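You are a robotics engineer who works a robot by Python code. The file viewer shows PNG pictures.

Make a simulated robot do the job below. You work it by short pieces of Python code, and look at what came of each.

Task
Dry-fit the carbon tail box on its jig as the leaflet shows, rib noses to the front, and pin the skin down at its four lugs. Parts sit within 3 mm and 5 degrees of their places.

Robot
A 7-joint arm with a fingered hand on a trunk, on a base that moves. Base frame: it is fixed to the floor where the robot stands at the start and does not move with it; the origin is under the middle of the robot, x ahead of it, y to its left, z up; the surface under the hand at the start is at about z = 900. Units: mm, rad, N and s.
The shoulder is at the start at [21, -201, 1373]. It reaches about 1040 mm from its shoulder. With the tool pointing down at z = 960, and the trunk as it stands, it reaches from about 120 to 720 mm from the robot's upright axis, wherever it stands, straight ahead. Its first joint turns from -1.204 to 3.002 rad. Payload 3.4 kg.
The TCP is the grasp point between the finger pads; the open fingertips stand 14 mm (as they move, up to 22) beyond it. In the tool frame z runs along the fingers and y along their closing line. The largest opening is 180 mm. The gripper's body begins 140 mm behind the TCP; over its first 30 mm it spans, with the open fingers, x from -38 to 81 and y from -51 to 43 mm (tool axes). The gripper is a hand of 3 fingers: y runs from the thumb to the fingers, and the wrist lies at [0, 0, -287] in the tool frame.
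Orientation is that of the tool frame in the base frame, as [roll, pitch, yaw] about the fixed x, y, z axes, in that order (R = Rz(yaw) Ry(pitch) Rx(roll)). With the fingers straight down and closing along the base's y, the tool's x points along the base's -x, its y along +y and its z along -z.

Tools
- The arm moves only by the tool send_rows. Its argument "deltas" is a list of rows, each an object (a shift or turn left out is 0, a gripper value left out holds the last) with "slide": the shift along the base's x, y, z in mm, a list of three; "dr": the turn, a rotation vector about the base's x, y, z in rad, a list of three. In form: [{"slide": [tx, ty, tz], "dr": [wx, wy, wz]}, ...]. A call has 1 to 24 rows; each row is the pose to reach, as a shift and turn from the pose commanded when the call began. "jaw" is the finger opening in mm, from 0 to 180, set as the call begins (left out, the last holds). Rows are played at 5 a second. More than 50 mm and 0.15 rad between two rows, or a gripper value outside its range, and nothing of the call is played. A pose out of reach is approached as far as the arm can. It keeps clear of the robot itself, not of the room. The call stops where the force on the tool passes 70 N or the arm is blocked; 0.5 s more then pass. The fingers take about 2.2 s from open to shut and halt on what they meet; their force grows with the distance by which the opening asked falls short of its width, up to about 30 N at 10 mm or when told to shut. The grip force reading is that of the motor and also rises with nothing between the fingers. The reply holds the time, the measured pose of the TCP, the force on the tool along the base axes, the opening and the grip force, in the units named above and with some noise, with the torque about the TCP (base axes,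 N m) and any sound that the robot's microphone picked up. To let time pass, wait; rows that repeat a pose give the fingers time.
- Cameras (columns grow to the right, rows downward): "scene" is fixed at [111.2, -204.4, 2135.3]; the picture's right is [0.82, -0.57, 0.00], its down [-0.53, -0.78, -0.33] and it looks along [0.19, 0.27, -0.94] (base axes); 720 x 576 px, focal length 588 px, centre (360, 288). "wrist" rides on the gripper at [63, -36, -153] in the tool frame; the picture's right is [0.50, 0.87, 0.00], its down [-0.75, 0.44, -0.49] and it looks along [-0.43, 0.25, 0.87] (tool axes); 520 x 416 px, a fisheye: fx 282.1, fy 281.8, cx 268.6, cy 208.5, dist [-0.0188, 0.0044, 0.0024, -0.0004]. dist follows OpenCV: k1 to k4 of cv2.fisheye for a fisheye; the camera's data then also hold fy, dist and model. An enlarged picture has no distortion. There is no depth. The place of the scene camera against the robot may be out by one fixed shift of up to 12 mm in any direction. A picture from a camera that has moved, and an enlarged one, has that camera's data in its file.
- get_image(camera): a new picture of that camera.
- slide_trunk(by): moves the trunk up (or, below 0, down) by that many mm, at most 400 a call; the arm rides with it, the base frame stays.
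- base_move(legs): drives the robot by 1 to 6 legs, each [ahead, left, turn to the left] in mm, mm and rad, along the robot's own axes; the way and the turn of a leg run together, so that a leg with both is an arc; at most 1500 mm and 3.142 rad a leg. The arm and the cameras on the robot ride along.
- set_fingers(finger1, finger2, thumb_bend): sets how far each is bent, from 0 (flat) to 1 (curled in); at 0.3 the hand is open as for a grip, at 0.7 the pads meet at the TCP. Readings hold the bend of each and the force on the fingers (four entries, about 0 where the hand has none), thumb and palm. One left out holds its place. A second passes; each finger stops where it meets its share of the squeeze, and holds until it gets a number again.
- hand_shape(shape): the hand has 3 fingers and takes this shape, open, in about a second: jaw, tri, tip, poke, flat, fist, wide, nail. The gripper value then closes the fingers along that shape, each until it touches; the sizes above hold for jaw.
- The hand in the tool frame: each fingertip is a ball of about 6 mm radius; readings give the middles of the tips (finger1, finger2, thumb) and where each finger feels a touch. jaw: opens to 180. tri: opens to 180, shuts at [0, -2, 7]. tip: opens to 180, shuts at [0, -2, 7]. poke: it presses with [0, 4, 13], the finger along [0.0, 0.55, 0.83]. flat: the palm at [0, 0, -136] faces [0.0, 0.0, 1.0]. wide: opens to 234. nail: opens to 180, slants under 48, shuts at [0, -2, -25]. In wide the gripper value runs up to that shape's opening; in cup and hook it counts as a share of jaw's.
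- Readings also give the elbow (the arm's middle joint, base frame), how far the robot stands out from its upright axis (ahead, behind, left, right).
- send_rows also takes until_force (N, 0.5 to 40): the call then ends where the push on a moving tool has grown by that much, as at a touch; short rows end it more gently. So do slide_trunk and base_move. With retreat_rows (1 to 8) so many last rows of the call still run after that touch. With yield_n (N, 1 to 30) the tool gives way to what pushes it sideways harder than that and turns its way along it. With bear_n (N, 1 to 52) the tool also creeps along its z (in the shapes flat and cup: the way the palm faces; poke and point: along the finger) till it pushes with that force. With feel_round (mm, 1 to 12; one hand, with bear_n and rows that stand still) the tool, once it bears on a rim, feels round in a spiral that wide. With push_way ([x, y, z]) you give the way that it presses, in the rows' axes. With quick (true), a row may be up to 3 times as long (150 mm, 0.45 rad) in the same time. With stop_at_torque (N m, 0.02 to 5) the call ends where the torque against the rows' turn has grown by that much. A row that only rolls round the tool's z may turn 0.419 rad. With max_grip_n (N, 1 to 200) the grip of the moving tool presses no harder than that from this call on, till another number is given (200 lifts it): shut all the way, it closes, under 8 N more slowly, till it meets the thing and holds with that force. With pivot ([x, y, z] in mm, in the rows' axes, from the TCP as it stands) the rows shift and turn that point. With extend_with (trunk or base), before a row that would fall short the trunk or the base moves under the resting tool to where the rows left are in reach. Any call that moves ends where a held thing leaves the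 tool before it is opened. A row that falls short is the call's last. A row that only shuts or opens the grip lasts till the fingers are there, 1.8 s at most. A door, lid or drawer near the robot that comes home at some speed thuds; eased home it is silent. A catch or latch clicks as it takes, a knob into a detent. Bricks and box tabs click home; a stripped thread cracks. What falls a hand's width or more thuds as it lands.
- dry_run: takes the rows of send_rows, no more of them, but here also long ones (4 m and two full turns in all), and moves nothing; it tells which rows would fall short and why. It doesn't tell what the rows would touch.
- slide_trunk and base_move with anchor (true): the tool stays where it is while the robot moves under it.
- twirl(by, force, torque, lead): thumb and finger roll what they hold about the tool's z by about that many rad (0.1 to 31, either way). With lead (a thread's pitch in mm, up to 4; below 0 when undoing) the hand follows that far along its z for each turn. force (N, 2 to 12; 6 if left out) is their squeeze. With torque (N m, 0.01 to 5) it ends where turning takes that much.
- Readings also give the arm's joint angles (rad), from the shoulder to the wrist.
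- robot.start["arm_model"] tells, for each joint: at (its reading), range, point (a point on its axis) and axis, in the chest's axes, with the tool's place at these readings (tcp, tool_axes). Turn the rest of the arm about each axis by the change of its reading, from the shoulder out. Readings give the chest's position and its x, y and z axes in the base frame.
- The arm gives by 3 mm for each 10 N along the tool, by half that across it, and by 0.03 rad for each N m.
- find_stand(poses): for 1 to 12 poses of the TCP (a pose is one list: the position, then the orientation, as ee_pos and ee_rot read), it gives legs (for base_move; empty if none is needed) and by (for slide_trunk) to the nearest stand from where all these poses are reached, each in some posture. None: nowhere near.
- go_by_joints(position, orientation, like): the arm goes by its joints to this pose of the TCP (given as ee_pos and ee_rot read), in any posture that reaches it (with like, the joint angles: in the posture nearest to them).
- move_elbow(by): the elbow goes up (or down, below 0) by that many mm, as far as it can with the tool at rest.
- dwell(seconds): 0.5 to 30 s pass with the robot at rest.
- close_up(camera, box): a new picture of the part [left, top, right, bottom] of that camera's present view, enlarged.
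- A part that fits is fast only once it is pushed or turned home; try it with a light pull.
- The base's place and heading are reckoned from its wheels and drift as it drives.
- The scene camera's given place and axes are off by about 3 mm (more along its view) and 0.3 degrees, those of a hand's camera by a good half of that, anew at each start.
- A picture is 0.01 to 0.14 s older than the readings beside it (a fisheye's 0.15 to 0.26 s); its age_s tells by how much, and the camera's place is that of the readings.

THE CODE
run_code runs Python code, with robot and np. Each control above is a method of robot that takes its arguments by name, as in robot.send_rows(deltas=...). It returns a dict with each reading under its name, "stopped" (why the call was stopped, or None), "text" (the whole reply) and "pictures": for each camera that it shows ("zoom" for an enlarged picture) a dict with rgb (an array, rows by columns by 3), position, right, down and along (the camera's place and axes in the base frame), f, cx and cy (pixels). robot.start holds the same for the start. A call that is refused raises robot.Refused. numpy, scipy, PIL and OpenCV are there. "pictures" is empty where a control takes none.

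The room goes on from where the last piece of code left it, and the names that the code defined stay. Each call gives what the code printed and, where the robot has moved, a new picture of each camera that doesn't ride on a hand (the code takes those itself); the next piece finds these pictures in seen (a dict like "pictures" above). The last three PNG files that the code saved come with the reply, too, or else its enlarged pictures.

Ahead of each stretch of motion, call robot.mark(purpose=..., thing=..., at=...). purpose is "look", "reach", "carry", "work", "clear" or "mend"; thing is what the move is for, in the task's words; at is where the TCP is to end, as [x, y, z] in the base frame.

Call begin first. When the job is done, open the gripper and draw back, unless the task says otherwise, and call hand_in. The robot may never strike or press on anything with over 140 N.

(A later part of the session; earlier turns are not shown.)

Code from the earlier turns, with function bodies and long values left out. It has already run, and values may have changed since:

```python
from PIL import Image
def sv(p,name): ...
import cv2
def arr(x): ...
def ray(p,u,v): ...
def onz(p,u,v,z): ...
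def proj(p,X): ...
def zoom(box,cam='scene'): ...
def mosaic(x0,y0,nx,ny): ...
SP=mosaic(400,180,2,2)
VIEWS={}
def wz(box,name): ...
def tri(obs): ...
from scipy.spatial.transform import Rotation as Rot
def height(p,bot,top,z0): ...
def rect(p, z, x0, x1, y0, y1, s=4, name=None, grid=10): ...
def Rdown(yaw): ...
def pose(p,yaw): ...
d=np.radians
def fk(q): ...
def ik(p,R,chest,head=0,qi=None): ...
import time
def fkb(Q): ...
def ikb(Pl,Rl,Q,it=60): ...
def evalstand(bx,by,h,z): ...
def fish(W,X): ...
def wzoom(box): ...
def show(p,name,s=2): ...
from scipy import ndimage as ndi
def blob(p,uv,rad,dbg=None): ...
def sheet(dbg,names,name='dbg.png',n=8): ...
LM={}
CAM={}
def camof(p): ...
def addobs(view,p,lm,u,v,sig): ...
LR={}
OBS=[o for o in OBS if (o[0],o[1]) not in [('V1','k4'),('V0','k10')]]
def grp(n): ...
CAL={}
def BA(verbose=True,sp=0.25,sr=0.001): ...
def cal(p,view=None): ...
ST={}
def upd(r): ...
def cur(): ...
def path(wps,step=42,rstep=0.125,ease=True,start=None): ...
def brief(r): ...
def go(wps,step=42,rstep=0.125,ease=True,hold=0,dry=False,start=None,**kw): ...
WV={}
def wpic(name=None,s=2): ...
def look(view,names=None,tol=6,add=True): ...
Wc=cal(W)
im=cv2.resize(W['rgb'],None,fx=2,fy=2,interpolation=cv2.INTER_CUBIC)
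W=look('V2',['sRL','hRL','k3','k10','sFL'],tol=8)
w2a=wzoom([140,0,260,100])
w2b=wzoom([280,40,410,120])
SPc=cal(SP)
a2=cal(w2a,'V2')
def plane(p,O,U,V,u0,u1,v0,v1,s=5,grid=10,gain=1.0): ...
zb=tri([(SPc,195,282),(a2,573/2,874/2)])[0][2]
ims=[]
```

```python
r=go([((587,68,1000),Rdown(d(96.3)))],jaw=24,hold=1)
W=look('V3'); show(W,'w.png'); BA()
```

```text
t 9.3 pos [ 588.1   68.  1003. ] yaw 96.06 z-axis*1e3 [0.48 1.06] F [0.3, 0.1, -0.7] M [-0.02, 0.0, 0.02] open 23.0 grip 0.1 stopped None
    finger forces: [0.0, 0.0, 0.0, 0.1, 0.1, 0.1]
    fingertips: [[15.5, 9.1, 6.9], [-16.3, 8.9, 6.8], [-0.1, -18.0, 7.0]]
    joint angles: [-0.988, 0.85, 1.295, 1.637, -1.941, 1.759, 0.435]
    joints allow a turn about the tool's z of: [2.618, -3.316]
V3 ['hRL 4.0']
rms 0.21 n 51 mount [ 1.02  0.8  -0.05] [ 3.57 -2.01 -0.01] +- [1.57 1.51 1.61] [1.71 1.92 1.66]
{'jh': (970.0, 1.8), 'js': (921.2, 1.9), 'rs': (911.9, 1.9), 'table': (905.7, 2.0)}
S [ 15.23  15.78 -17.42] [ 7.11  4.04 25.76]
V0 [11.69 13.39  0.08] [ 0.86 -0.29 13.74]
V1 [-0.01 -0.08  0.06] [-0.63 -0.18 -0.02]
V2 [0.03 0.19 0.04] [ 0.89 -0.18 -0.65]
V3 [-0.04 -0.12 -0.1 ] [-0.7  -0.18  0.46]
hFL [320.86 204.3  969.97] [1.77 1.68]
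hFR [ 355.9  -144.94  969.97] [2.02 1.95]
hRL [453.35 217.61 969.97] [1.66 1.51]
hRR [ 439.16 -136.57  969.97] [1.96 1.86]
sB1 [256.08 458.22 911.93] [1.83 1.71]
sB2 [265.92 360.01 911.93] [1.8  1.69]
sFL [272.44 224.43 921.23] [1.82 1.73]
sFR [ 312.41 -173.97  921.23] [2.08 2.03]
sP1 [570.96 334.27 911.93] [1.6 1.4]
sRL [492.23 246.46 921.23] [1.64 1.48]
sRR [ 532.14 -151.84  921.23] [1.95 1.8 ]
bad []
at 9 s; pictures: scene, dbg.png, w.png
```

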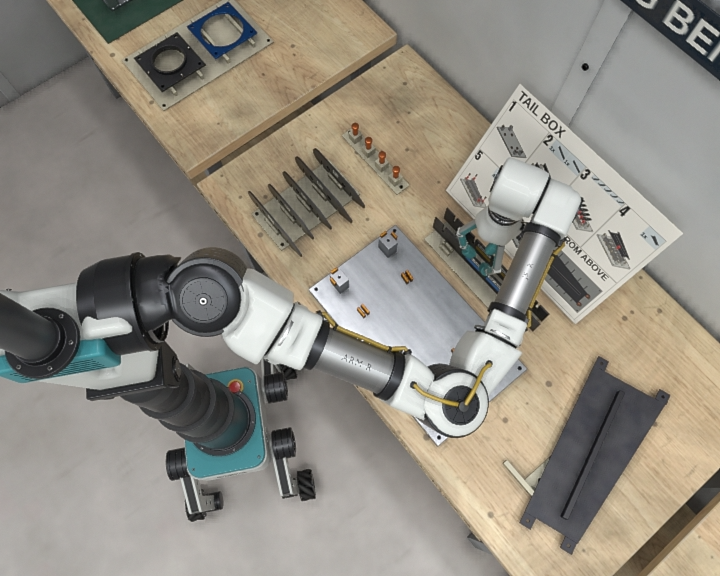

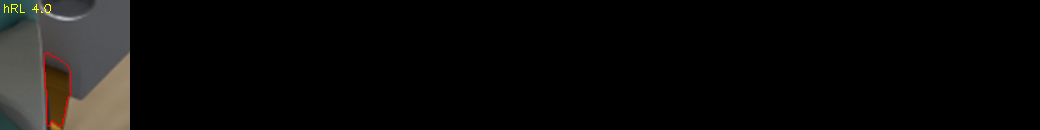

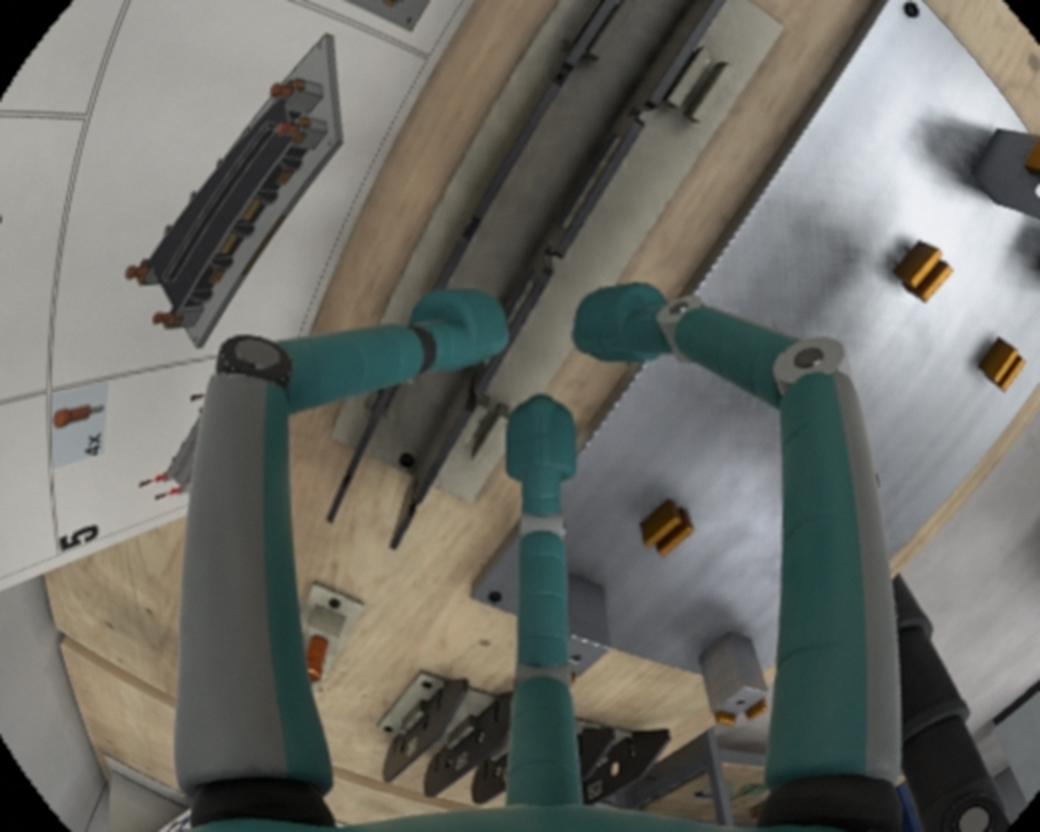

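```python
OBS=[o for o in OBS if o[0]!='V3']; BA(False)
def wtile(Wc,X,h=24):
    uv=fish(Wc,X); u=np.clip(uv[0],h,520-h); v=np.clip(uv[1],h,416-h)
    return wzoom([u-h,v-h,u+h,v+h])
def look(view,names=None,tol=4,add=True):
    W=wpic(); WV[view]=W; Wc=cal(W); dbg=[];nm=[]
    OBS[:]=[o for o in OBS if o[0]!=view]; CAM.pop(view,None)
    for n in (names or LM):
        X=LM[n]; uv=fish(Wc,X)
        if n not in LR or not(3<uv[0]<517 and 3<uv[1]<413) or np.hypot(uv[0]-268,uv[1]-208)>300: continue
        dist=np.linalg.norm(X-Wc['position']); el=(Wc['position'][2]-X[2])/dist
        if el<0.45: continue
        p=wtile(Wc,X,max(24,282*LR[n]/dist*4)); pc=cal(p); s=8; E=LR[n]*3.2
        q=dict(rgb=plane(pc,X,[1,0,0],[0,1,0],-E,E,-E,E,s,grid=0))
        dd=[]; b_=blob(q,(E*s,E*s),LR[n]*s*1.05,dd)
        if b_ is None: continue
        Y=X+np.array([b_[0]/s-E,E-b_[1]/s,0]); col=q['rgb'][int(b_[1]),int(b_[0])].astype(int); err=np.linalg.norm(Y-X)
        ok=0.82<b_[2]<1.25 and b_[3]>(15 if n[0]=='k' else 25) and err<tol and col[1]-col[0]<14 and (n[0]=='k' or col[0]-col[2]<15)
        dbg+=dd; nm.append(n+' %.1f'%err+('' if ok else ' X'))
        if ok and add:
            u,v=proj(pc,Y); addobs(view,p,n,u,v,p['f']/dist*(0.35 if n[0]=='k' else 0.12)*(1 if el>0.7 else 1.6))
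    if dbg: sheet(dbg,nm)
    print(view,[x for x in nm if x[-1]!='X']); return W
W=look('V3',tol=5); BA()
```

```text
rms 0.21 n 50 mount [ 1.03 -0.11 -0.61] [ 3.13 -2.07  2.1 ] +- [1.57 1.57 1.62] [1.77 1.94 2.02]
{'jh': (967.5, 2.1), 'js': (918.8, 2.2), 'rs': (909.7, 2.2), 'table': (903.4, 2.2)}
V3 []
rms 0.21 n 50 mount [ 1.05 -0.14 -0.55] [ 3.13 -2.05  2.11] +- [1.57 1.57 1.62] [1.77 1.94 2.02]
{'jh': (967.3, 2.1), 'js': (918.7, 2.2), 'rs': (909.6, 2.2), 'table': (903.3, 2.2)}
S [ 11.86  14.22 -14.43] [ 6.44  3.33 23.58]
V0 [10.83 10.44 -0.07] [-0.11 -0.2  13.53]
V1 [-0.04  0.    0.08] [ 0.03 -0.14  0.13]
V2 [ 0.03 -0.02 -0.05] [-0.4  -0.05 -0.54]
hFL [320.09 203.42 967.35] [1.8  1.75]
hFR [ 354.59 -147.53  967.35] [2.08 2.18]
hRL [453.22 216.52 967.35] [1.66 1.62]
hRR [ 438.3  -139.31  967.35] [1.99 2.13]
sB1 [255.52 458.25 909.62] [1.88 1.8 ]
sB2 [265.21 359.6  909.62] [1.85 1.76]
sFL [271.48 223.6  918.69] [1.87 1.79]
sFR [ 310.79 -176.67  918.69] [2.17 2.27]
sP1 [571.53 333.2  909.62] [1.62 1.61]
sRL [492.36 245.34 918.69] [1.65 1.62]
sRR [ 531.65 -154.92  918.69] [1.98 2.14]
bad []
at 9 s; pictures: dbg.png
```

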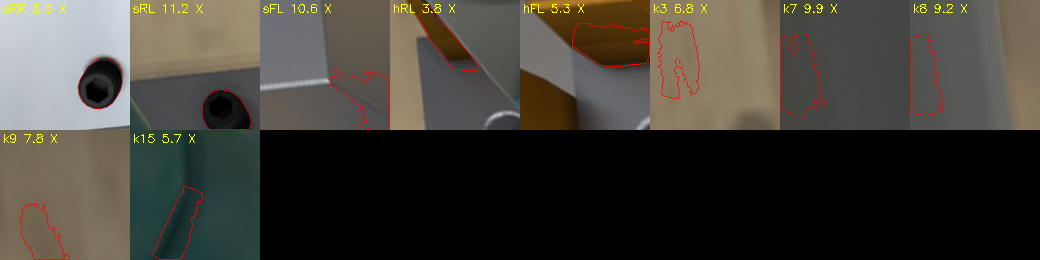

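```python
Wold=WV['V3']; told=wtile(cal(Wold),LM['sRL'])
r=upd(robot.dwell(seconds=0.5)); brief(r)
W=look('V3',tol=5); print(Wold['position'],W['position'],W['age_s'])
tnew=wtile(cal(Wold),LM['sRL'])
Image.fromarray(np.hstack([told['rgb'],tnew['rgb']])).save('cmp.png')
```

```text
t 9.8 pos [ 588.1   68.2 1003.1] yaw 96.06 z-axis*1e3 [1.58 0.17] F [0.2, 0.0, 0.3] M [0.01, -0.02, -0.02] open 23.0 grip 0.1 stopped None
    mean force: [0.23, -0.36, -0.08]
    finger forces: [0.1, 0.0, 0.0, 0.0, 0.0, 0.0]
    fingertips: [[15.5, 9.1, 6.9], [-16.3, 8.9, 6.8], [-0.1, -18.0, 7.0]]
    joint angles: [-0.988, 0.85, 1.293, 1.641, -1.943, 1.759, 0.436]
V3 ['sRR 4.4']
[ 630.6    9.6 1155.5] [ 630.5   10.4 1155.1] 0.199
at 10 s; pictures: scene, dbg.png, cmp.png
```

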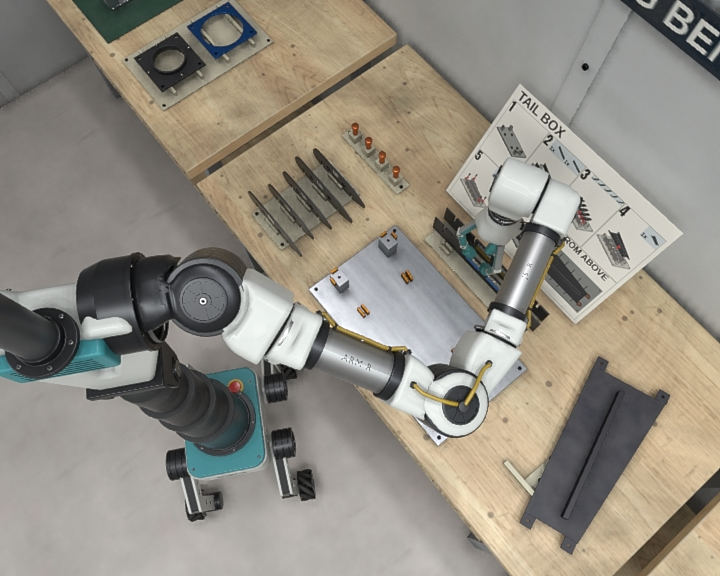

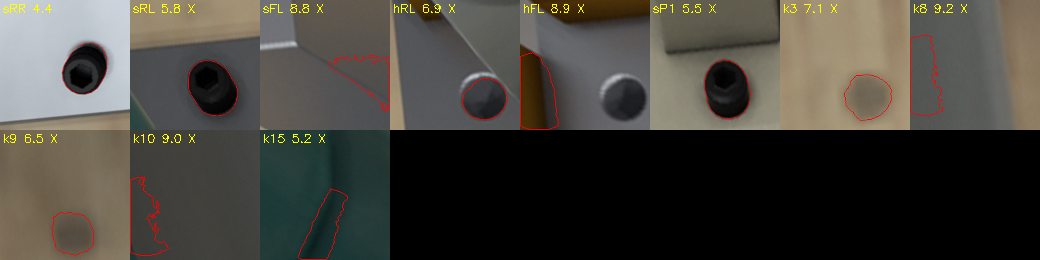

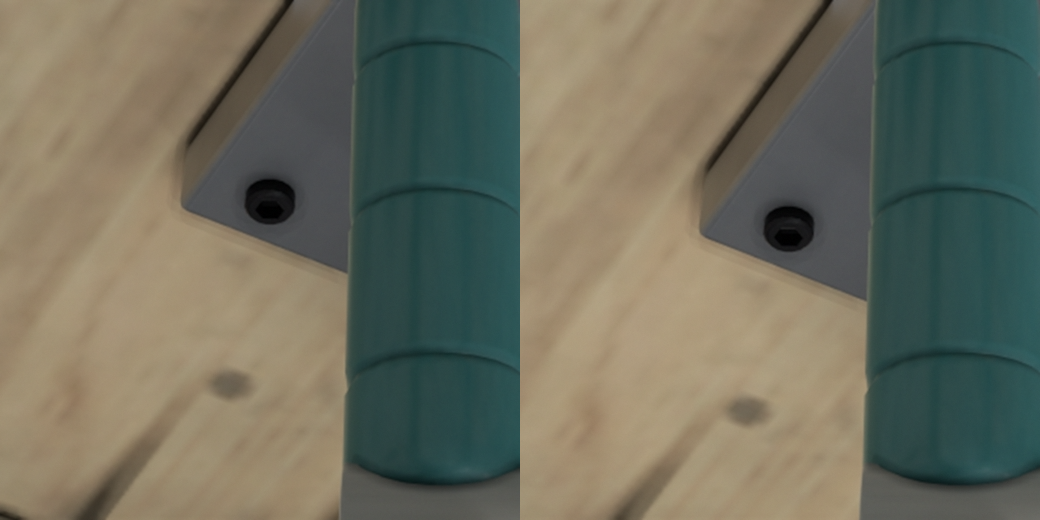

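```python
for i in range(4):
    r=upd(robot.dwell(seconds=0.5)); W=wpic(); p,R=cur(); P_,R_=camof(W)
    print(p,arr(r['ee_rot'])*1e3,P_,arr(W['along'])*1e3,R.T@(P_-p),r['robot x, y, heading'])
```

```text
[ 588.    68.3 1003.1] [-3140.     0. -1465.] [ 630.4   10.5 1155.1] [-286.8  398.  -871.5] [  61.95  -36.3  -151.94] [-113.4, 209.4, 1.179]
[ 588.    68.3 1003.1] [-3140.     0. -1465.] [ 630.5   10.4 1155. ] [-286.9  398.  -871.4] [  62.06  -36.39 -151.84] [-113.4, 209.4, 1.179]
[ 588.1   68.3 1003.1] [-3140.     0. -1465.] [ 630.5   10.5 1155.1] [-286.9  398.  -871.4] [  61.95  -36.3  -151.94] [-113.4, 209.4, 1.179]
[ 588.1   68.3 1003.1] [-3140.     0. -1465.] [ 630.5   10.5 1155.1] [-286.9  398.  -871.4] [  61.95  -36.3  -151.94] [-113.4, 209.4, 1.179]
at 12 s; pictures: scene
```

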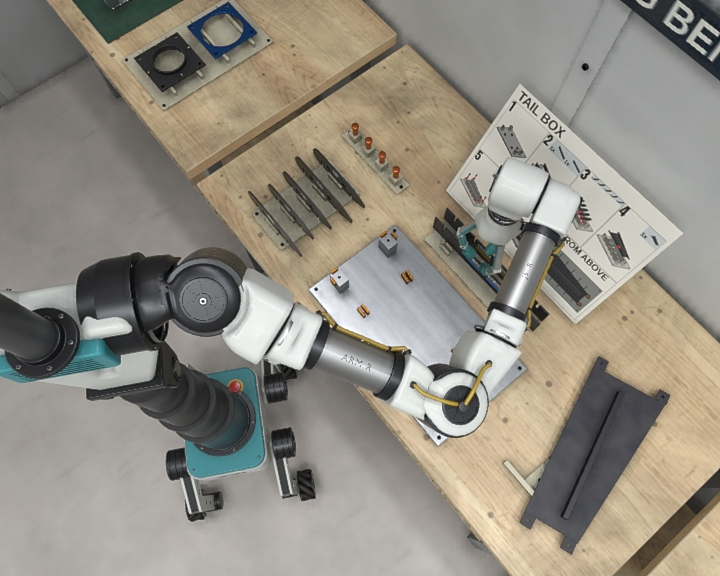

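```python
import inspect
SIG={'S':[12,12,10,.006,.006,.02],'V0':[10,10,.5,.002,.002,.012],'V1':[5,5,.7,.002,.002,.01],'V2':[5,5,5,.004,.004,.01]}
def BA(verbose=True,sp=0.3,sr=0.001):
    views=sorted({o[0] for o in OBS}); lms=sorted({o[1] for o in OBS}); gs=sorted({grp(n) for n in lms})
    vi=np.array([views.index(o[0]) for o in OBS]); li=np.array([lms.index(o[1]) for o in OBS]); gi=np.array([gs.index(grp(n)) for n in lms])
    ob=np.array([o[2:] for o in OBS]); nv,nl=len(views),len(lms)
    P0=np.array([CAM[v][0] for v in views]); R0=np.array([CAM[v][1] for v in views]); isw=np.array([v!='S' for v in views])
    sg=np.array([SIG.get(v,[sp]*3+[sr]*3) for v in views]); sm=np.array([1.7]*3+[.003]*3)
    x0=np.r_[np.zeros(6+6*nv),np.array([LM[n][:2] for n in lms]).ravel(),[np.mean([LM[n][2] for n in lms if grp(n)==g]) for g in gs]]
    def un(x):
        m=x[:6]*sm; V=x[6:6+6*nv].reshape(nv,6)*sg; X=np.c_[x[6+6*nv:6+6*nv+2*nl].reshape(nl,2),x[6+6*nv+2*nl:][gi]]
        P=P0+V[:,:3]+isw[:,None]*(R0@m[:3]); R=Rot.from_rotvec(V[:,3:]).as_matrix()@R0
        R[isw]=R[isw]@Rot.from_rotvec(m[3:]).as_matrix()
        return m,V,X,P,R
    def f(x):
        m,V,X,P,R=un(x); c_=np.einsum('nji,nj->ni',R[vi],X[li]-P[vi])
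        e=((c_[:,:2]/c_[:,2:]-ob[:,:2])/ob[:,2:]).ravel()
        e=e*np.sqrt(2/(np.sqrt(1+e**2/4)+1))
        return np.r_[e,x[:6+6*nv],(x[6+6*nv+2*nl:]-x0[6+6*nv+2*nl:])/50]
    def jac(x):
        f0=f(x); return np.array([(f(x+1e-4*np.eye(len(x))[i])-f0)/1e-4 for i in range(len(x))]).T
    x=x0.copy()
    for it in range(12):
        Jm=jac(x); dx=np.linalg.lstsq(Jm,-f(x),rcond=None)[0]; x+=dx
        if np.abs(dx).max()<2e-3: break
    m,V,X,P,R=un(x); sd=np.sqrt(np.diag(np.linalg.pinv(Jm.T@Jm)))
    CAL.update(m=m,views={v:(P[i],R[i]) for i,v in enumerate(views)})
    for i,n in enumerate(lms): LM[n]=X[i]
    e=f(x)[:2*len(OBS)].reshape(-1,2)
    print('rms',np.sqrt((e**2).mean()).round(2),'n',len(OBS),'mount',m[:3],m[3:]*1e3,'+-',sd[:3]*1.7,sd[3:6]*3)
    print({g:(round(float(x[6+6*nv+2*nl+i]),1),round(float(sd[6+6*nv+2*nl+i]),1)) for i,g in enumerate(gs)})
    if verbose:
        for i,v in enumerate(views): print(v,V[i,:3],V[i,3:]*1e3)
        for i,n in enumerate(lms):
            if n[0]!='k': print(n,X[i],sd[6+6*nv+2*i:6+6*nv+2*i+2])
    print('bad',[(o[0],o[1],ee.round(1)) for o,ee in zip(OBS,e) if np.abs(ee).max()>2.2])
W=look('V3',['sRR','sRL','hRL','sP1','k3','k9'],tol=9); BA(False)
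W=look('V3',tol=2); BA()
```

```text
V3 ['sRR 4.5', 'sRL 5.9', 'hRL 6.9', 'sP1 5.5', 'k3 7.2', 'k9 6.5']
rms 8.11 n 56 mount [0.27 0.36 0.23] [ 3.1  -0.82  0.65] +- [1.61 1.63 1.66] [2.06 2.04 2.56]
{'jh': (962.9, 2.0), 'js': (914.2, 2.1), 'rs': (905.4, 2.1), 'table': (898.5, 2.2)}
bad [('S', 'sFR', array([ -9.1, -22. ])), ('S', 'sRR', array([-15.4, -20.2])), ('S', 'sRL', array([-15.9, -11.9])), ('S', 'sFL', array([-14. , -14.4])), ('S', 'hFR', array([-11.2, -22.2])), ('S', 'hRR', array([-13.5, -21.5])), ('S', 'hRL', array([-15.6, -12.7])), ('S', 'hFL', array([-15.1, -15.3])), ('S', 'sP1', array([-17.3, -10.1])), ('S', 'sB1', array([-12.8,  -3.1])), ('S', 'sB2', array([-12.5,  -7.6])), ('S', 'k1', array([ -8., -13.])), ('S', 'k2', array([ -7. , -12.7])), ('S', 'k3', array([-9.5, -6. ])), ('S', 'k5', array([-8.5, -0.1])), ('S', 'k6', array([-8. ,  1.3])), ('S', 'k7', array([-11.3,  -4.5])), ('S', 'k8', array([-11.6,  -2.6])), ('S', 'k9', array([-11.9,  -2.5])), ('S', 'k10', array([-11.3,  -6.6])), ('S', 'k11', array([ -9.5, -13.2])), ('S', 'k12', array([-10.3, -11.7])), ('S', 'k13', array([-10.6, -11.7])), ('S', 'k14', array([ -4.8, -14.3])), ('V0', 'sFR', array([0.2, 7.3])), ('V0', 'hFR', array([0.2, 6.9])), ('V0', 'hRR', array([0.1, 5.2]))]
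V3 ['sRR 0.2', 'sRL 0.1', 'hRL 0.1', 'sP1 0.1', 'k3 0.2', 'k9 0.5']
rms 7.7 n 56 mount [0.29 0.41 0.12] [ 3.3  -0.56  0.64] +- [1.61 1.63 1.66] [2.03 2.02 2.56]
{'jh': (963.2, 2.0), 'js': (914.5, 2.1), 'rs': (905.5, 2.1), 'table': (898.8, 2.2)}
S [ 0.34 -2.93 -3.39] [10.72 -1.13 10.45]
V0 [12.2   6.02  0.06] [-1.23  0.11 15.78]
V1 [-1.33 -0.86  0.1 ] [-0.29  0.08  1.22]
V2 [ 0.42 -1.57 -2.49] [-0.7  -1.01 -2.09]
V3 [-0.01  0.01 -0.03] [-0.19  0.17 -0.19]
hFL [319.07 208.68 963.2 ] [2.32 2.39]
hFR [ 359.65 -148.27  963.2 ] [2.06 2.18]
hRL [453.99 216.01 963.2 ] [1.87 1.91]
hRR [ 442.99 -140.69  963.2 ] [1.97 2.1 ]
sB1 [253.83 458.55 905.53] [2.4  2.55]
sB2 [263.89 359.18 905.53] [2.24 2.4 ]
sFL [269.98 228.44 914.46] [2.39 2.44]
sFR [ 315.04 -178.31  914.46] [2.13 2.23]
sP1 [572.52 333.62 905.53] [1.93 2.19]
sRL [493.31 244.96 914.46] [1.87 1.97]
sRR [ 534.83 -157.78  914.46] [1.83 2.04]
bad [('S', 'sFR', array([ -5.7, -21. ])), ('S', 'sRR', array([-13.4, -19.1])), ('S', 'sRL', array([-15.3, -11. ])), ('S', 'sFL', array([-15.7, -14.7])), ('S', 'hFR', array([ -7.9, -21.8])), ('S', 'hRR', array([-10.9, -21. ])), ('S', 'hRL', array([-14.9, -11.9])), ('S', 'hFL', array([-16.6, -15.9])), ('S', 'sP1', array([-16.9,  -9.4])), ('S', 'sB1', array([-13.5,   0.7])), ('S', 'sB2', array([-12.9,  -5.7])), ('S', 'k1', array([ -6.3, -12.1])), ('S', 'k2', array([ -5.1, -11.7])), ('S', 'k3', array([-9.3, -5.4])), ('S', 'k5', array([-8.9,  0.8])), ('S', 'k6', array([-8.5,  1.4])), ('S', 'k7', array([-11.1,  -4.2])), ('S', 'k8', array([-11.4,  -2.3])), ('S', 'k9', array([-11.8,  -2.2])), ('S', 'k10', array([-10.9,  -6.3])), ('S', 'k11', array([ -8. , -12.5])), ('S', 'k12', array([ -5.7, -10.1])), ('S', 'k13', array([ -6.4, -10.1])), ('S', 'k14', array([ -2.3, -13.1])), ('V0', 'sFR', array([0.5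, 8.3])), ('V0', 'hFR', array([0. , 8.8])), ('V0', 'hRR', array([-0. ,  6.4]))]
at 12 s; pictures: dbg.png
```

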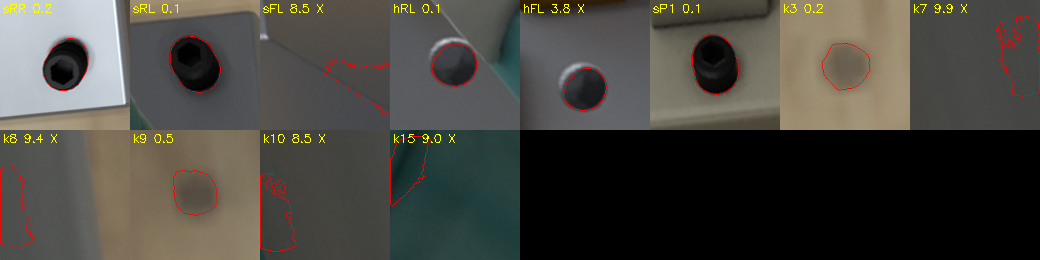

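```python
def BA(verbose=True,sp=0.3,sr=0.001):
    views=sorted({o[0] for o in OBS}); lms=sorted({o[1] for o in OBS}); gs=sorted({grp(n) for n in lms})
    vi=np.array([views.index(o[0]) for o in OBS]); li=np.array([lms.index(o[1]) for o in OBS]); gi=np.array([gs.index(grp(n)) for n in lms])
    ob=np.array([o[2:] for o in OBS]); nv,nl=len(views),len(lms)
    ob[:,2]*=[2.0 if o[1][0]=='h' else 1 for o in OBS]
    P0=np.array([CAM[v][0] for v in views]); R0=np.array([CAM[v][1] for v in views]); isw=np.array([v!='S' for v in views])
    sg=np.array([SIG.get(v,[sp]*3+[sr]*3) for v in views]); sm=np.array([1.7]*3+[.003]*3)
    x0=np.r_[np.zeros(6+6*nv),np.array([LM[n][:2] for n in lms]).ravel(),[np.mean([LM[n][2] for n in lms if grp(n)==g]) for g in gs]]
    def un(x):
        m=x[:6]*sm; V=x[6:6+6*nv].reshape(nv,6)*sg; X=np.c_[x[6+6*nv:6+6*nv+2*nl].reshape(nl,2),x[6+6*nv+2*nl:][gi]]
        P=P0+V[:,:3]+isw[:,None]*(R0@m[:3]); R=Rot.from_rotvec(V[:,3:]).as_matrix()@R0
        R[isw]=R[isw]@Rot.from_rotvec(m[3:]).as_matrix()
        return m,V,X,P,R
    def f(x,w=1):
        m,V,X,P,R=un(x); c_=np.einsum('nji,nj->ni',R[vi],X[li]-P[vi])
        e=((c_[:,:2]/c_[:,2:]-ob[:,:2])/ob[:,2:]).ravel()*w
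        return np.r_[e,x[:6+6*nv],(x[6+6*nv+2*nl:]-x0[6+6*nv+2*nl:])/50]
    x=x0.copy(); w=1; I=np.eye(len(x))
    for it in range(8):
        f0=f(x,w); Jm=np.array([(f(x+1e-4*I[i],w)-f0)/1e-4 for i in range(len(x))]).T
        x+=np.linalg.lstsq(Jm,-f0,rcond=None)[0]
        if it>1: w=1/np.sqrt(1+(f(x)[:2*len(OBS)]/2)**2)
    m,V,X,P,R=un(x); sd=np.sqrt(np.diag(np.linalg.pinv(Jm.T@Jm)))
    CAL.update(m=m,views={v:(P[i],R[i]) for i,v in enumerate(views)})
    for i,n in enumerate(lms): LM[n]=X[i]
    e=f(x)[:2*len(OBS)].reshape(-1,2)
    print('rms',np.sqrt((e**2).mean()).round(2),'n',len(OBS),'mount',m[:3],m[3:]*1e3,'+-',sd[:3]*1.7,sd[3:6]*3)
    print({g:(round(float(x[6+6*nv+2*nl+i]),1),round(float(sd[6+6*nv+2*nl+i]),1)) for i,g in enumerate(gs)})
    if verbose:
        for i,v in enumerate(views): print(v,V[i,:3],V[i,3:]*1e3)
        for i,n in enumerate(lms):
            if n[0]!='k': print(n,X[i],sd[6+6*nv+2*i:6+6*nv+2*i+2])
    print('bad',[(o[0],o[1],ee.round(1)) for o,ee in zip(OBS,e) if np.abs(ee).max()>2.2])
BA(False); W=look('V3',tol=2); BA()
print(np.linalg.norm(LM['sRL']-LM['sRR']),np.linalg.norm(LM['sRL']-LM['sFL']),np.linalg.norm(LM['hFL']-LM['hFR']),np.linalg.norm(LM['hFL']-LM['hRL']),np.linalg.norm(LM['hFR']-LM['hRR']),np.linalg.norm(LM['sB1']-LM['sB2']))
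w3a=wzoom([250,0,400,140]); show(w3a,'w3a.png'); w3b=wzoom([150,140,300,290]); show(w3b,'w3b.png')
```

```text
rms 0.15 n 56 mount [ 0.58  0.31 -0.07] [ 2.88 -1.07  0.61] +- [1.61 1.63 1.66] [1.69 1.87 2.53]
{'jh': (962.8, 1.9), 'js': (913.8, 1.9), 'rs': (904.8, 2.0), 'table': (898.0, 2.0)}
bad []
V3 ['sRR 0.1', 'sRL 0.2', 'hRL 0.2', 'hFL 0.2', 'sP1 0.3', 'k3 0.1', 'k9 0.5']
rms 0.15 n 57 mount [ 0.57  0.31 -0.07] [ 2.82 -1.06  0.64] +- [1.61 1.63 1.66] [1.62 1.86 2.52]
{'jh': (962.8, 1.9), 'js': (913.8, 1.9), 'rs': (904.8, 2.0), 'table': (898.0, 2.0)}
S [ 9.48  9.4  -7.26] [ 5.69  2.46 28.04]
V0 [11.15  4.39  0.02] [-0.29 -0.26 16.33]
V1 [-2.69 -0.3   0.26] [-0.14 -0.84  3.37]
V2 [ 0.16 -1.15 -2.04] [-0.62 -1.08 -0.64]
V3 [-0.01 -0.   -0.04] [-0.33  0.1  -0.26]
hFL [318.95 202.56 962.76] [1.91 1.95]
hFR [ 355.47 -151.73  962.76] [1.88 1.97]
hRL [453.41 216.51 962.76] [1.8  1.84]
hRR [ 440.02 -143.04  962.76] [1.82 1.89]
sB1 [252.57 459.34 904.81] [2.3  2.35]
sB2 [262.82 359.81 904.81] [2.13 2.2 ]
sFL [269.79 222.64 913.79] [1.98 2.03]
sFR [ 311.36 -181.41  913.79] [1.94 2.03]
sP1 [572.31 334.69 904.81] [1.9 2. ]
sRL [492.84 245.67 913.79] [1.81 1.87]
sRR [ 534.41 -158.43  913.79] [1.77 1.87]
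bad []
406.2232813759224 224.23805015649518 356.1691792141954 135.17981151817835 85.00162898268681 100.05385022992401
at 12 s; pictures: dbg.png, w3a.png, w3b.png
```

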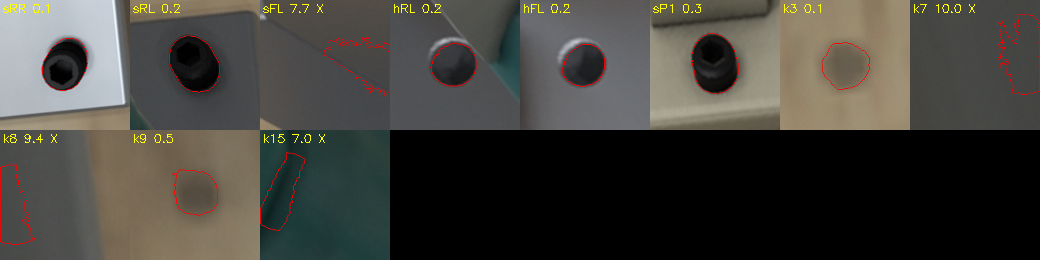

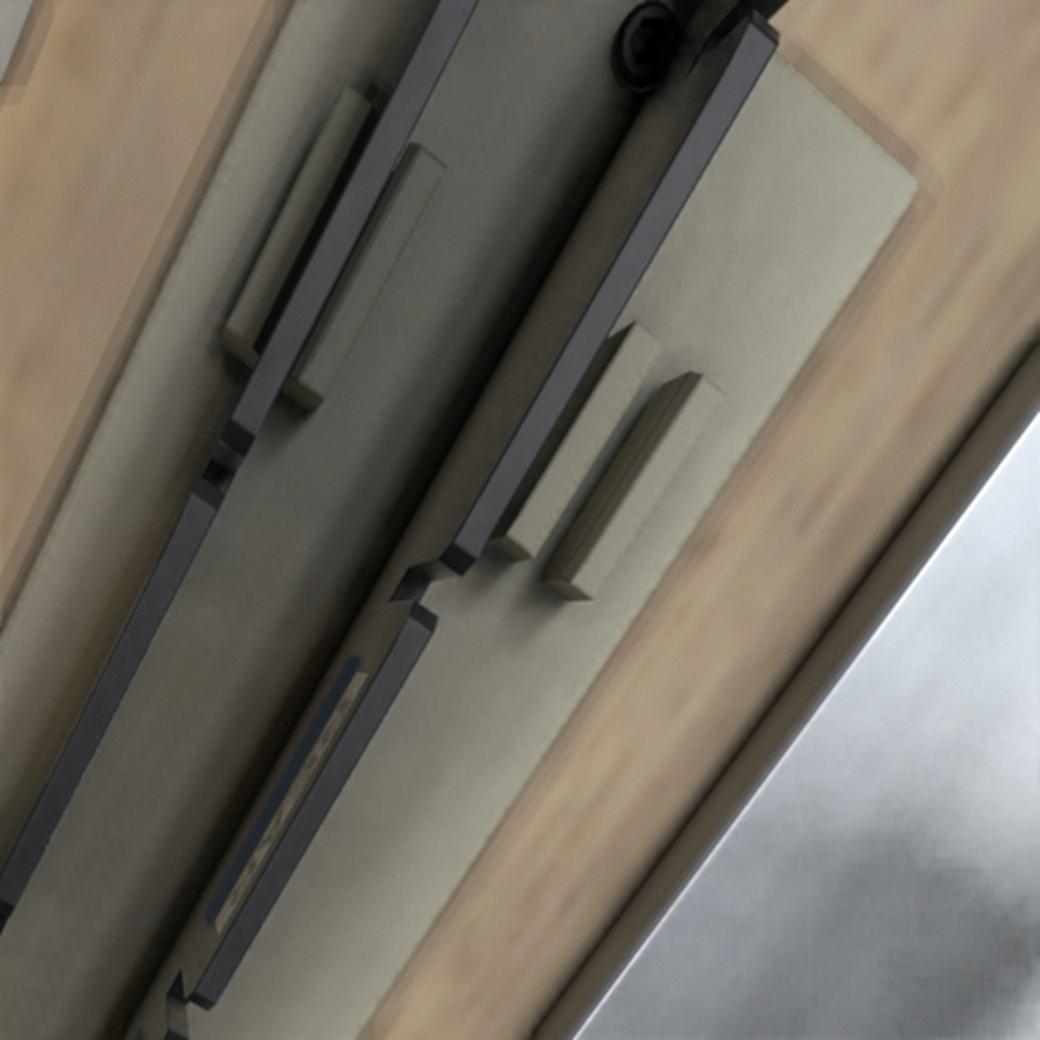

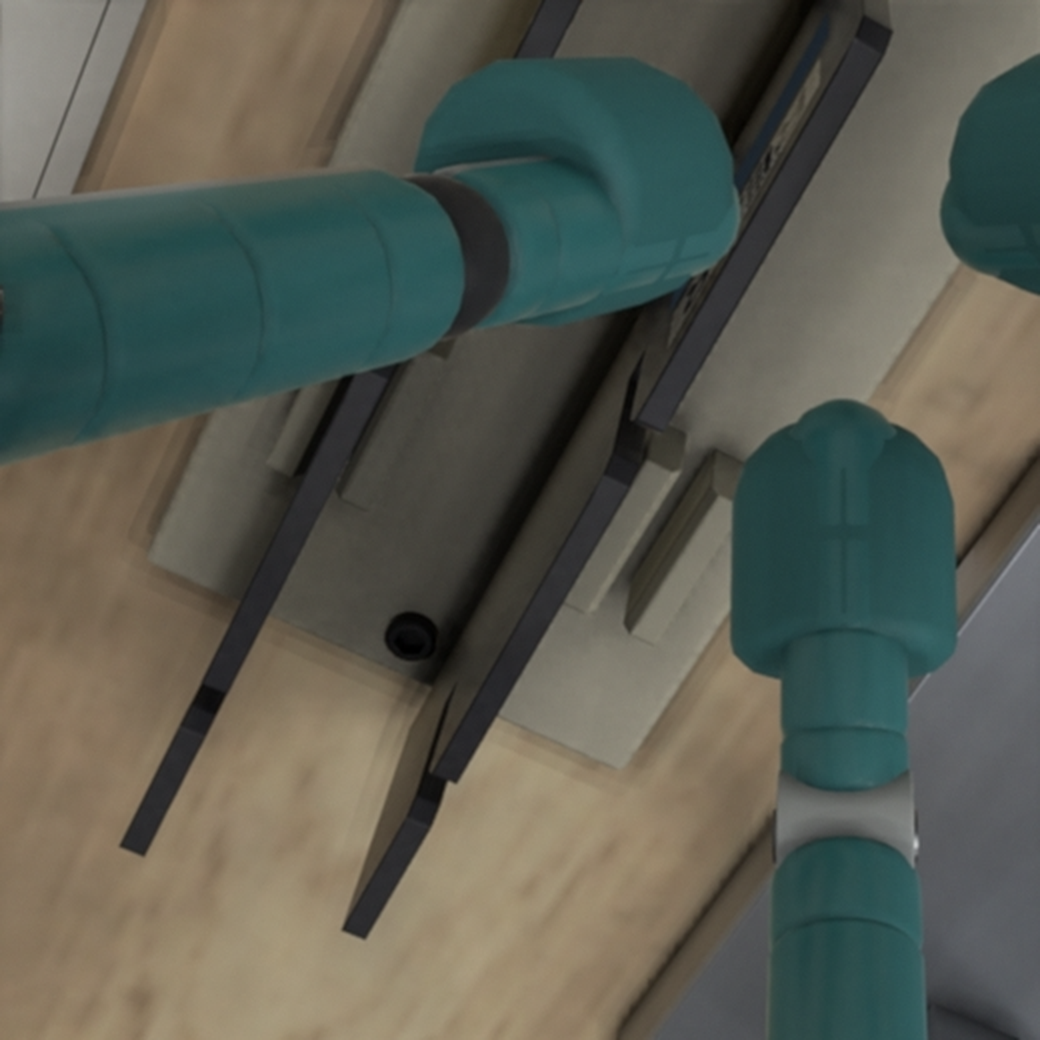

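```python
_dirs={}
def hires(S=4,view=None):
    W=wpic()
    if S not in _dirs:
        v,u=(np.mgrid[:416*S,:520*S]+0.5)/S
        x=(u-W['cx'])/W['f']; y=(v-W['cy'])/W['fy']; td=np.hypot(x,y); k=W['dist']
        tt=np.linspace(0,1.4,3000); th=np.interp(td,tt*(1+k[0]*tt**2+k[1]*tt**4+k[2]*tt**6+k[3]*tt**8),tt)
        g=np.tan(np.minimum(th,1.35))/td; _dirs[S]=((x*g).astype(np.float32),(y*g).astype(np.float32),u,v)
    X,Y,u,v=_dirs[S]; acc=np.zeros(X.shape+(3,),np.float32); ws=np.zeros(X.shape,np.float32)
    for cy in np.linspace(60,356,4):
        for cx in np.linspace(60,460,5):
            p=wzoom([cx-60,cy-60,cx+60,cy+60])
            sl=(slice(int(max(cy-75,0)*S),int((cy+75)*S)),slice(int(max(cx-75,0)*S),int((cx+75)*S)))
            mu=X[sl]*np.float32(p['f'])+np.float32(p['cx']-.5); mv=Y[sl]*np.float32(p['f'])+np.float32(p['cy']-.5)
            w=np.clip(np.minimum(np.minimum(mu,519-mu),np.minimum(mv,519-mv))/60,0,1)**2
            w*=np.clip((75-np.maximum(np.abs(u[sl]-cx),np.abs(v[sl]-cy)))/20,0,1)
            acc[sl]+=cv2.remap(np.ascontiguousarray(p['rgb']),mu,mv,cv2.INTER_CUBIC)*w[...,None]; ws[sl]+=w
    base=cv2.resize(W['rgb'],None,fx=S,fy=S,interpolation=cv2.INTER_CUBIC)
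    im=((acc+1e-3*base)/(ws[...,None]+1e-3)).clip(0,255).astype(np.uint8)
    H=dict(W); H.update(rgb=im,f=W['f']*S,fy=W['fy']*S,cx=W['cx']*S,cy=W['cy']*S,raw=camof(W),tcp=cur())
    return cal(H,view) if view in CAL['views'] else cal(H,'none')
def pj(p,X): return fish(p,X) if 'dist' in p else proj(p,X)
def prep(p):
    if 'lg' not in p:
        im=p['rgb'].astype(np.float32); p['lg']=cv2.GaussianBlur(np.log(im+25),(0,0),0.9)
        b=cv2.GaussianBlur(im,(0,0),2); m=((b[...,1]>1.45*b[...,0]+4)&(b[...,2]>1.3*b[...,0])&(b[...,2]<1.25*b[...,1]))
        p['mask']=cv2.dilate(m.astype(np.uint8),np.ones((15,15),np.uint8))>0
    return p
def samples(segs,ds=2.0,trim=0.5):
    idx=[];ts=[]
    for i,(A_,B_) in enumerate(segs):
        L_=np.linalg.norm(B_-A_); n=max(3,int(L_/ds)); e=min(trim/L_,0.25)
        idx+=[i]*n; ts+=list(np.linspace(e+.02,1-e-.02,n))
    return np.array(idx),np.array(ts)[:,None]
def efit(items,x0,sig,ranges=(1.8,1.2,0.8,0.5,0.4),ds=2.0,thr=0.02,verbose=True):
    # items: list of (picture, fn(x)->segments (n,2,3)); ranges: search half-width in mm
    x0=arr(x0); x=x0.copy(); sig=arr(sig); SM=[samples(fn(x),ds) for p,fn in items]
    def pts(k,x,dt=0):
        p,fn=items[k]; S_=fn(x); i,t=SM[k]; X=S_[i,0]*(1-t-dt)+S_[i,1]*(t+dt); return pj(p,X),X
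    for rg in ranges:
        M=[]
        for k,(p,fn) in enumerate(items):
            prep(p); uv,X=pts(k,x); T=pts(k,x,1e-3)[0]-uv; T/=np.linalg.norm(T,axis=1)[:,None]+1e-12; N=np.c_[-T[:,1],T[:,0]]
            sc=p['f']/np.linalg.norm(X-p['position'],axis=1); K=np.maximum(rg*sc,2.0); o=np.linspace(-1,1,41)[None]*(K[:,None]+1.5)
            def smp(o):
                a_=0
                for tt in(-2,-1,0,1,2):
                    Q=uv[:,None]+N[:,None]*o[...,None]+T[:,None]*tt-0.5
                    a_=a_+np.stack([ndi.map_coordinates(p['lg'][...,c_],[Q[...,1],Q[...,0]],order=1,mode='nearest') for c_ in range(3)],-1)
                return a_/5
            g=np.linalg.norm(smp(o+.7)-smp(o-.7),axis=2)/1.4
            pk=np.zeros_like(g,bool); pk[:,1:-1]=(g[:,1:-1]>=g[:,:-2])&(g[:,1:-1]>=g[:,2:])
            j=np.argmax(np.where(pk,np.minimum(g,0.12)*np.exp(-0.5*(o/K[:,None])**2)+1e-3*g,0),1); n_=np.arange(len(j)); jj=np.clip(j,1,39)
            den=g[n_,jj-1]-2*g[n_,jj]+g[n_,jj+1]; off=o[n_,jj]+0.5*(g[n_,jj-1]-g[n_,jj+1])/np.where(np.abs(den)<1e-9,-1,den)*(o[:,1]-o[:,0])
            Hh,Ww=p['mask'].shape; ins=(uv[:,0]>8)&(uv[:,0]<Ww-8)&(uv[:,1]>8)&(uv[:,1]<Hh-8)
            ok=ins&(j>0)&(g[n_,jj]>thr)&~p['mask'][np.clip(uv[:,1].astype(int),0,Hh-1),np.clip(uv[:,0].astype(int),0,Ww-1)]
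            if 'fmask' in p: ok&=~p['fmask'][np.clip(uv[:,1].astype(int),0,Hh-1),np.clip(uv[:,0].astype(int),0,Ww-1)]
            M.append((uv+N*off[:,None],N,sc,ok))
        def res(x): return np.concatenate([(((pts(k,x)[0]-m[0])*m[1]).sum(1)/m[2])[m[3]] for k,m in enumerate(M)])
        for it in range(5):
            e=res(x); w=1/np.sqrt(1+(e/(rg*(0.6 if it<2 else 0.3)))**2)**(1 if it<2 else 2)/0.25
            Jm=np.array([(res(x+sig*1e-3*np.eye(len(x))[i])-e)/1e-3 for i in range(len(x))]).T
            A_=np.r_[Jm*w[:,None],np.eye(len(x))]; x=x+sig*np.linalg.lstsq(A_,-np.r_[e*w,(x-x0)/sig],rcond=None)[0]
    e=res(x); sd=sig*np.sqrt(np.diag(np.linalg.inv(A_.T@A_)))
    if verbose: print('fit',x,'sd',sd,'n',len(e),'inl',int((np.abs(e)<.25).sum()),'med',np.median(np.abs(e)).round(3))
    return x
def draw(p,segs,name=None,box=None,s=1,gain=1.5,col=(255,0,0),pad=40):
    t=np.linspace(0,1,12)[:,None]; L_=[pj(p,A_*(1-t)+B_*t) for A_,B_ in segs]
    Hh,Ww=p['rgb'].shape[:2]
    if box is None:
        al=np.vstack(L_); box=[max(al[:,0].min()-pad,0),max(al[:,1].min()-pad,0),min(al[:,0].max()+pad,Ww),min(al[:,1].max()+pad,Hh)]
    x0,y0,x1,y1=[int(b) for b in box]
    im=cv2.resize(p['rgb'][y0:y1,x0:x1],None,fx=s,fy=s,interpolation=cv2.INTER_CUBIC); im=(255*(im/255.)**(1/gain)).astype(np.uint8); ov=im.copy()
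    for l in L_: cv2.polylines(ov,[np.round((((l-[x0,y0])*s-.5)*16)).astype(np.int32)],False,col,1,cv2.LINE_AA,4)
    im=cv2.addWeighted(im,.35,ov,.65,0)
    if name: Image.fromarray(im).save(name)
    return im
# part frame: x = normal (towards the back), y = along (to the left), z = up from the bottom edge
def T6(x): return arr(x[:3]),Rot.from_euler('xyz',np.radians(x[3:6])).as_matrix()
def spar_segs(L,pitch,t=4,H=48,wt=8.6,side=0,label=True):
    S_=[]; e=[-L/2]+[k*pitch+q*wt/2 for k in range(-2,3) for q in(-1,1)]+[L/2]
    for i in range(0,12,2):
        for n in(-t/2,t/2): S_.append([(n,e[i],H),(n,e[i+1],H)])
    for y in e: S_.append([(-t/2,y,H),(t/2,y,H)])
    if side:
        n=side*t/2
        for y0,y1 in[(-L/2,-120),(-78,78),(120,L/2)]: S_.append([(n,y0,0),(n,y1,0)])
        for y in(-L/2,L/2): S_.append([(n,y,0),(n,y,H)])
    return arr(S_)
def place(S_,x): p,R=T6(x); return S_@R.T+p
t0=time.time(); H3=hires(view='V3'); print(time.time()-t0)
SPc=cal(SP); a2=cal(w2a,'V2')
X1=tri([(SPc,195,282),(a2,573/2,874/2)])[0]; print(X1); 
FITS={}
for nme,bl,br,L_,pt in [('rear',(195,282),(797,910),322,65.6),('front',(261,229),(851,851),319,65)]:
    A_=onz(SPc,*bl,X1[2]);B_=onz(SPc,*br,X1[2]);U=(A_-B_); yaw=np.degrees(np.arctan2(-U[0],U[1])); c_=(A_+B_)/2+[2,0.2,0]
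    x0=np.r_[c_,0,0,yaw,np.linalg.norm(U),pt,4,48,8.6]
    fS=lambda x:place(spar_segs(*x[6:11],side=-1),x); fW=lambda x:place(spar_segs(*x[6:11],side=0),x)
    x=efit([(SPc,fS),(H3,fW),(a2,fS)],x0,[2,2,2,.3,1,.5,2,.5,.5,1,1]); FITS[nme]=x
draw(H3,np.r_[fW(FITS['rear']),fW(FITS['front'])],'o.png',s=1.3); draw(SPc,np.r_[fS(FITS['rear']),fS(FITS['front'])],'o2.png',s=1.6);
```

```text
24.54837465286255
[573.32 209.39 905.46]
fit [593.64  49.39 904.83  -0.08   0.24   6.56 322.69  65.69   3.92  49.18   9.4 ] sd [0.08 0.03 0.22 0.03 0.1  0.01 0.06 0.03 0.03 0.22 0.1 ] n 917 inl 796 med 0.037
fit [625.73  55.08 905.18  -0.03   0.36   5.85 320.13  65.09   3.96  48.69   8.97] sd [0.13 0.04 0.34 0.04 0.16 0.02 0.07 0.04 0.02 0.33 0.11] n 840 inl 812 med 0.031
at 12 s; pictures: o.png, o2.png
```

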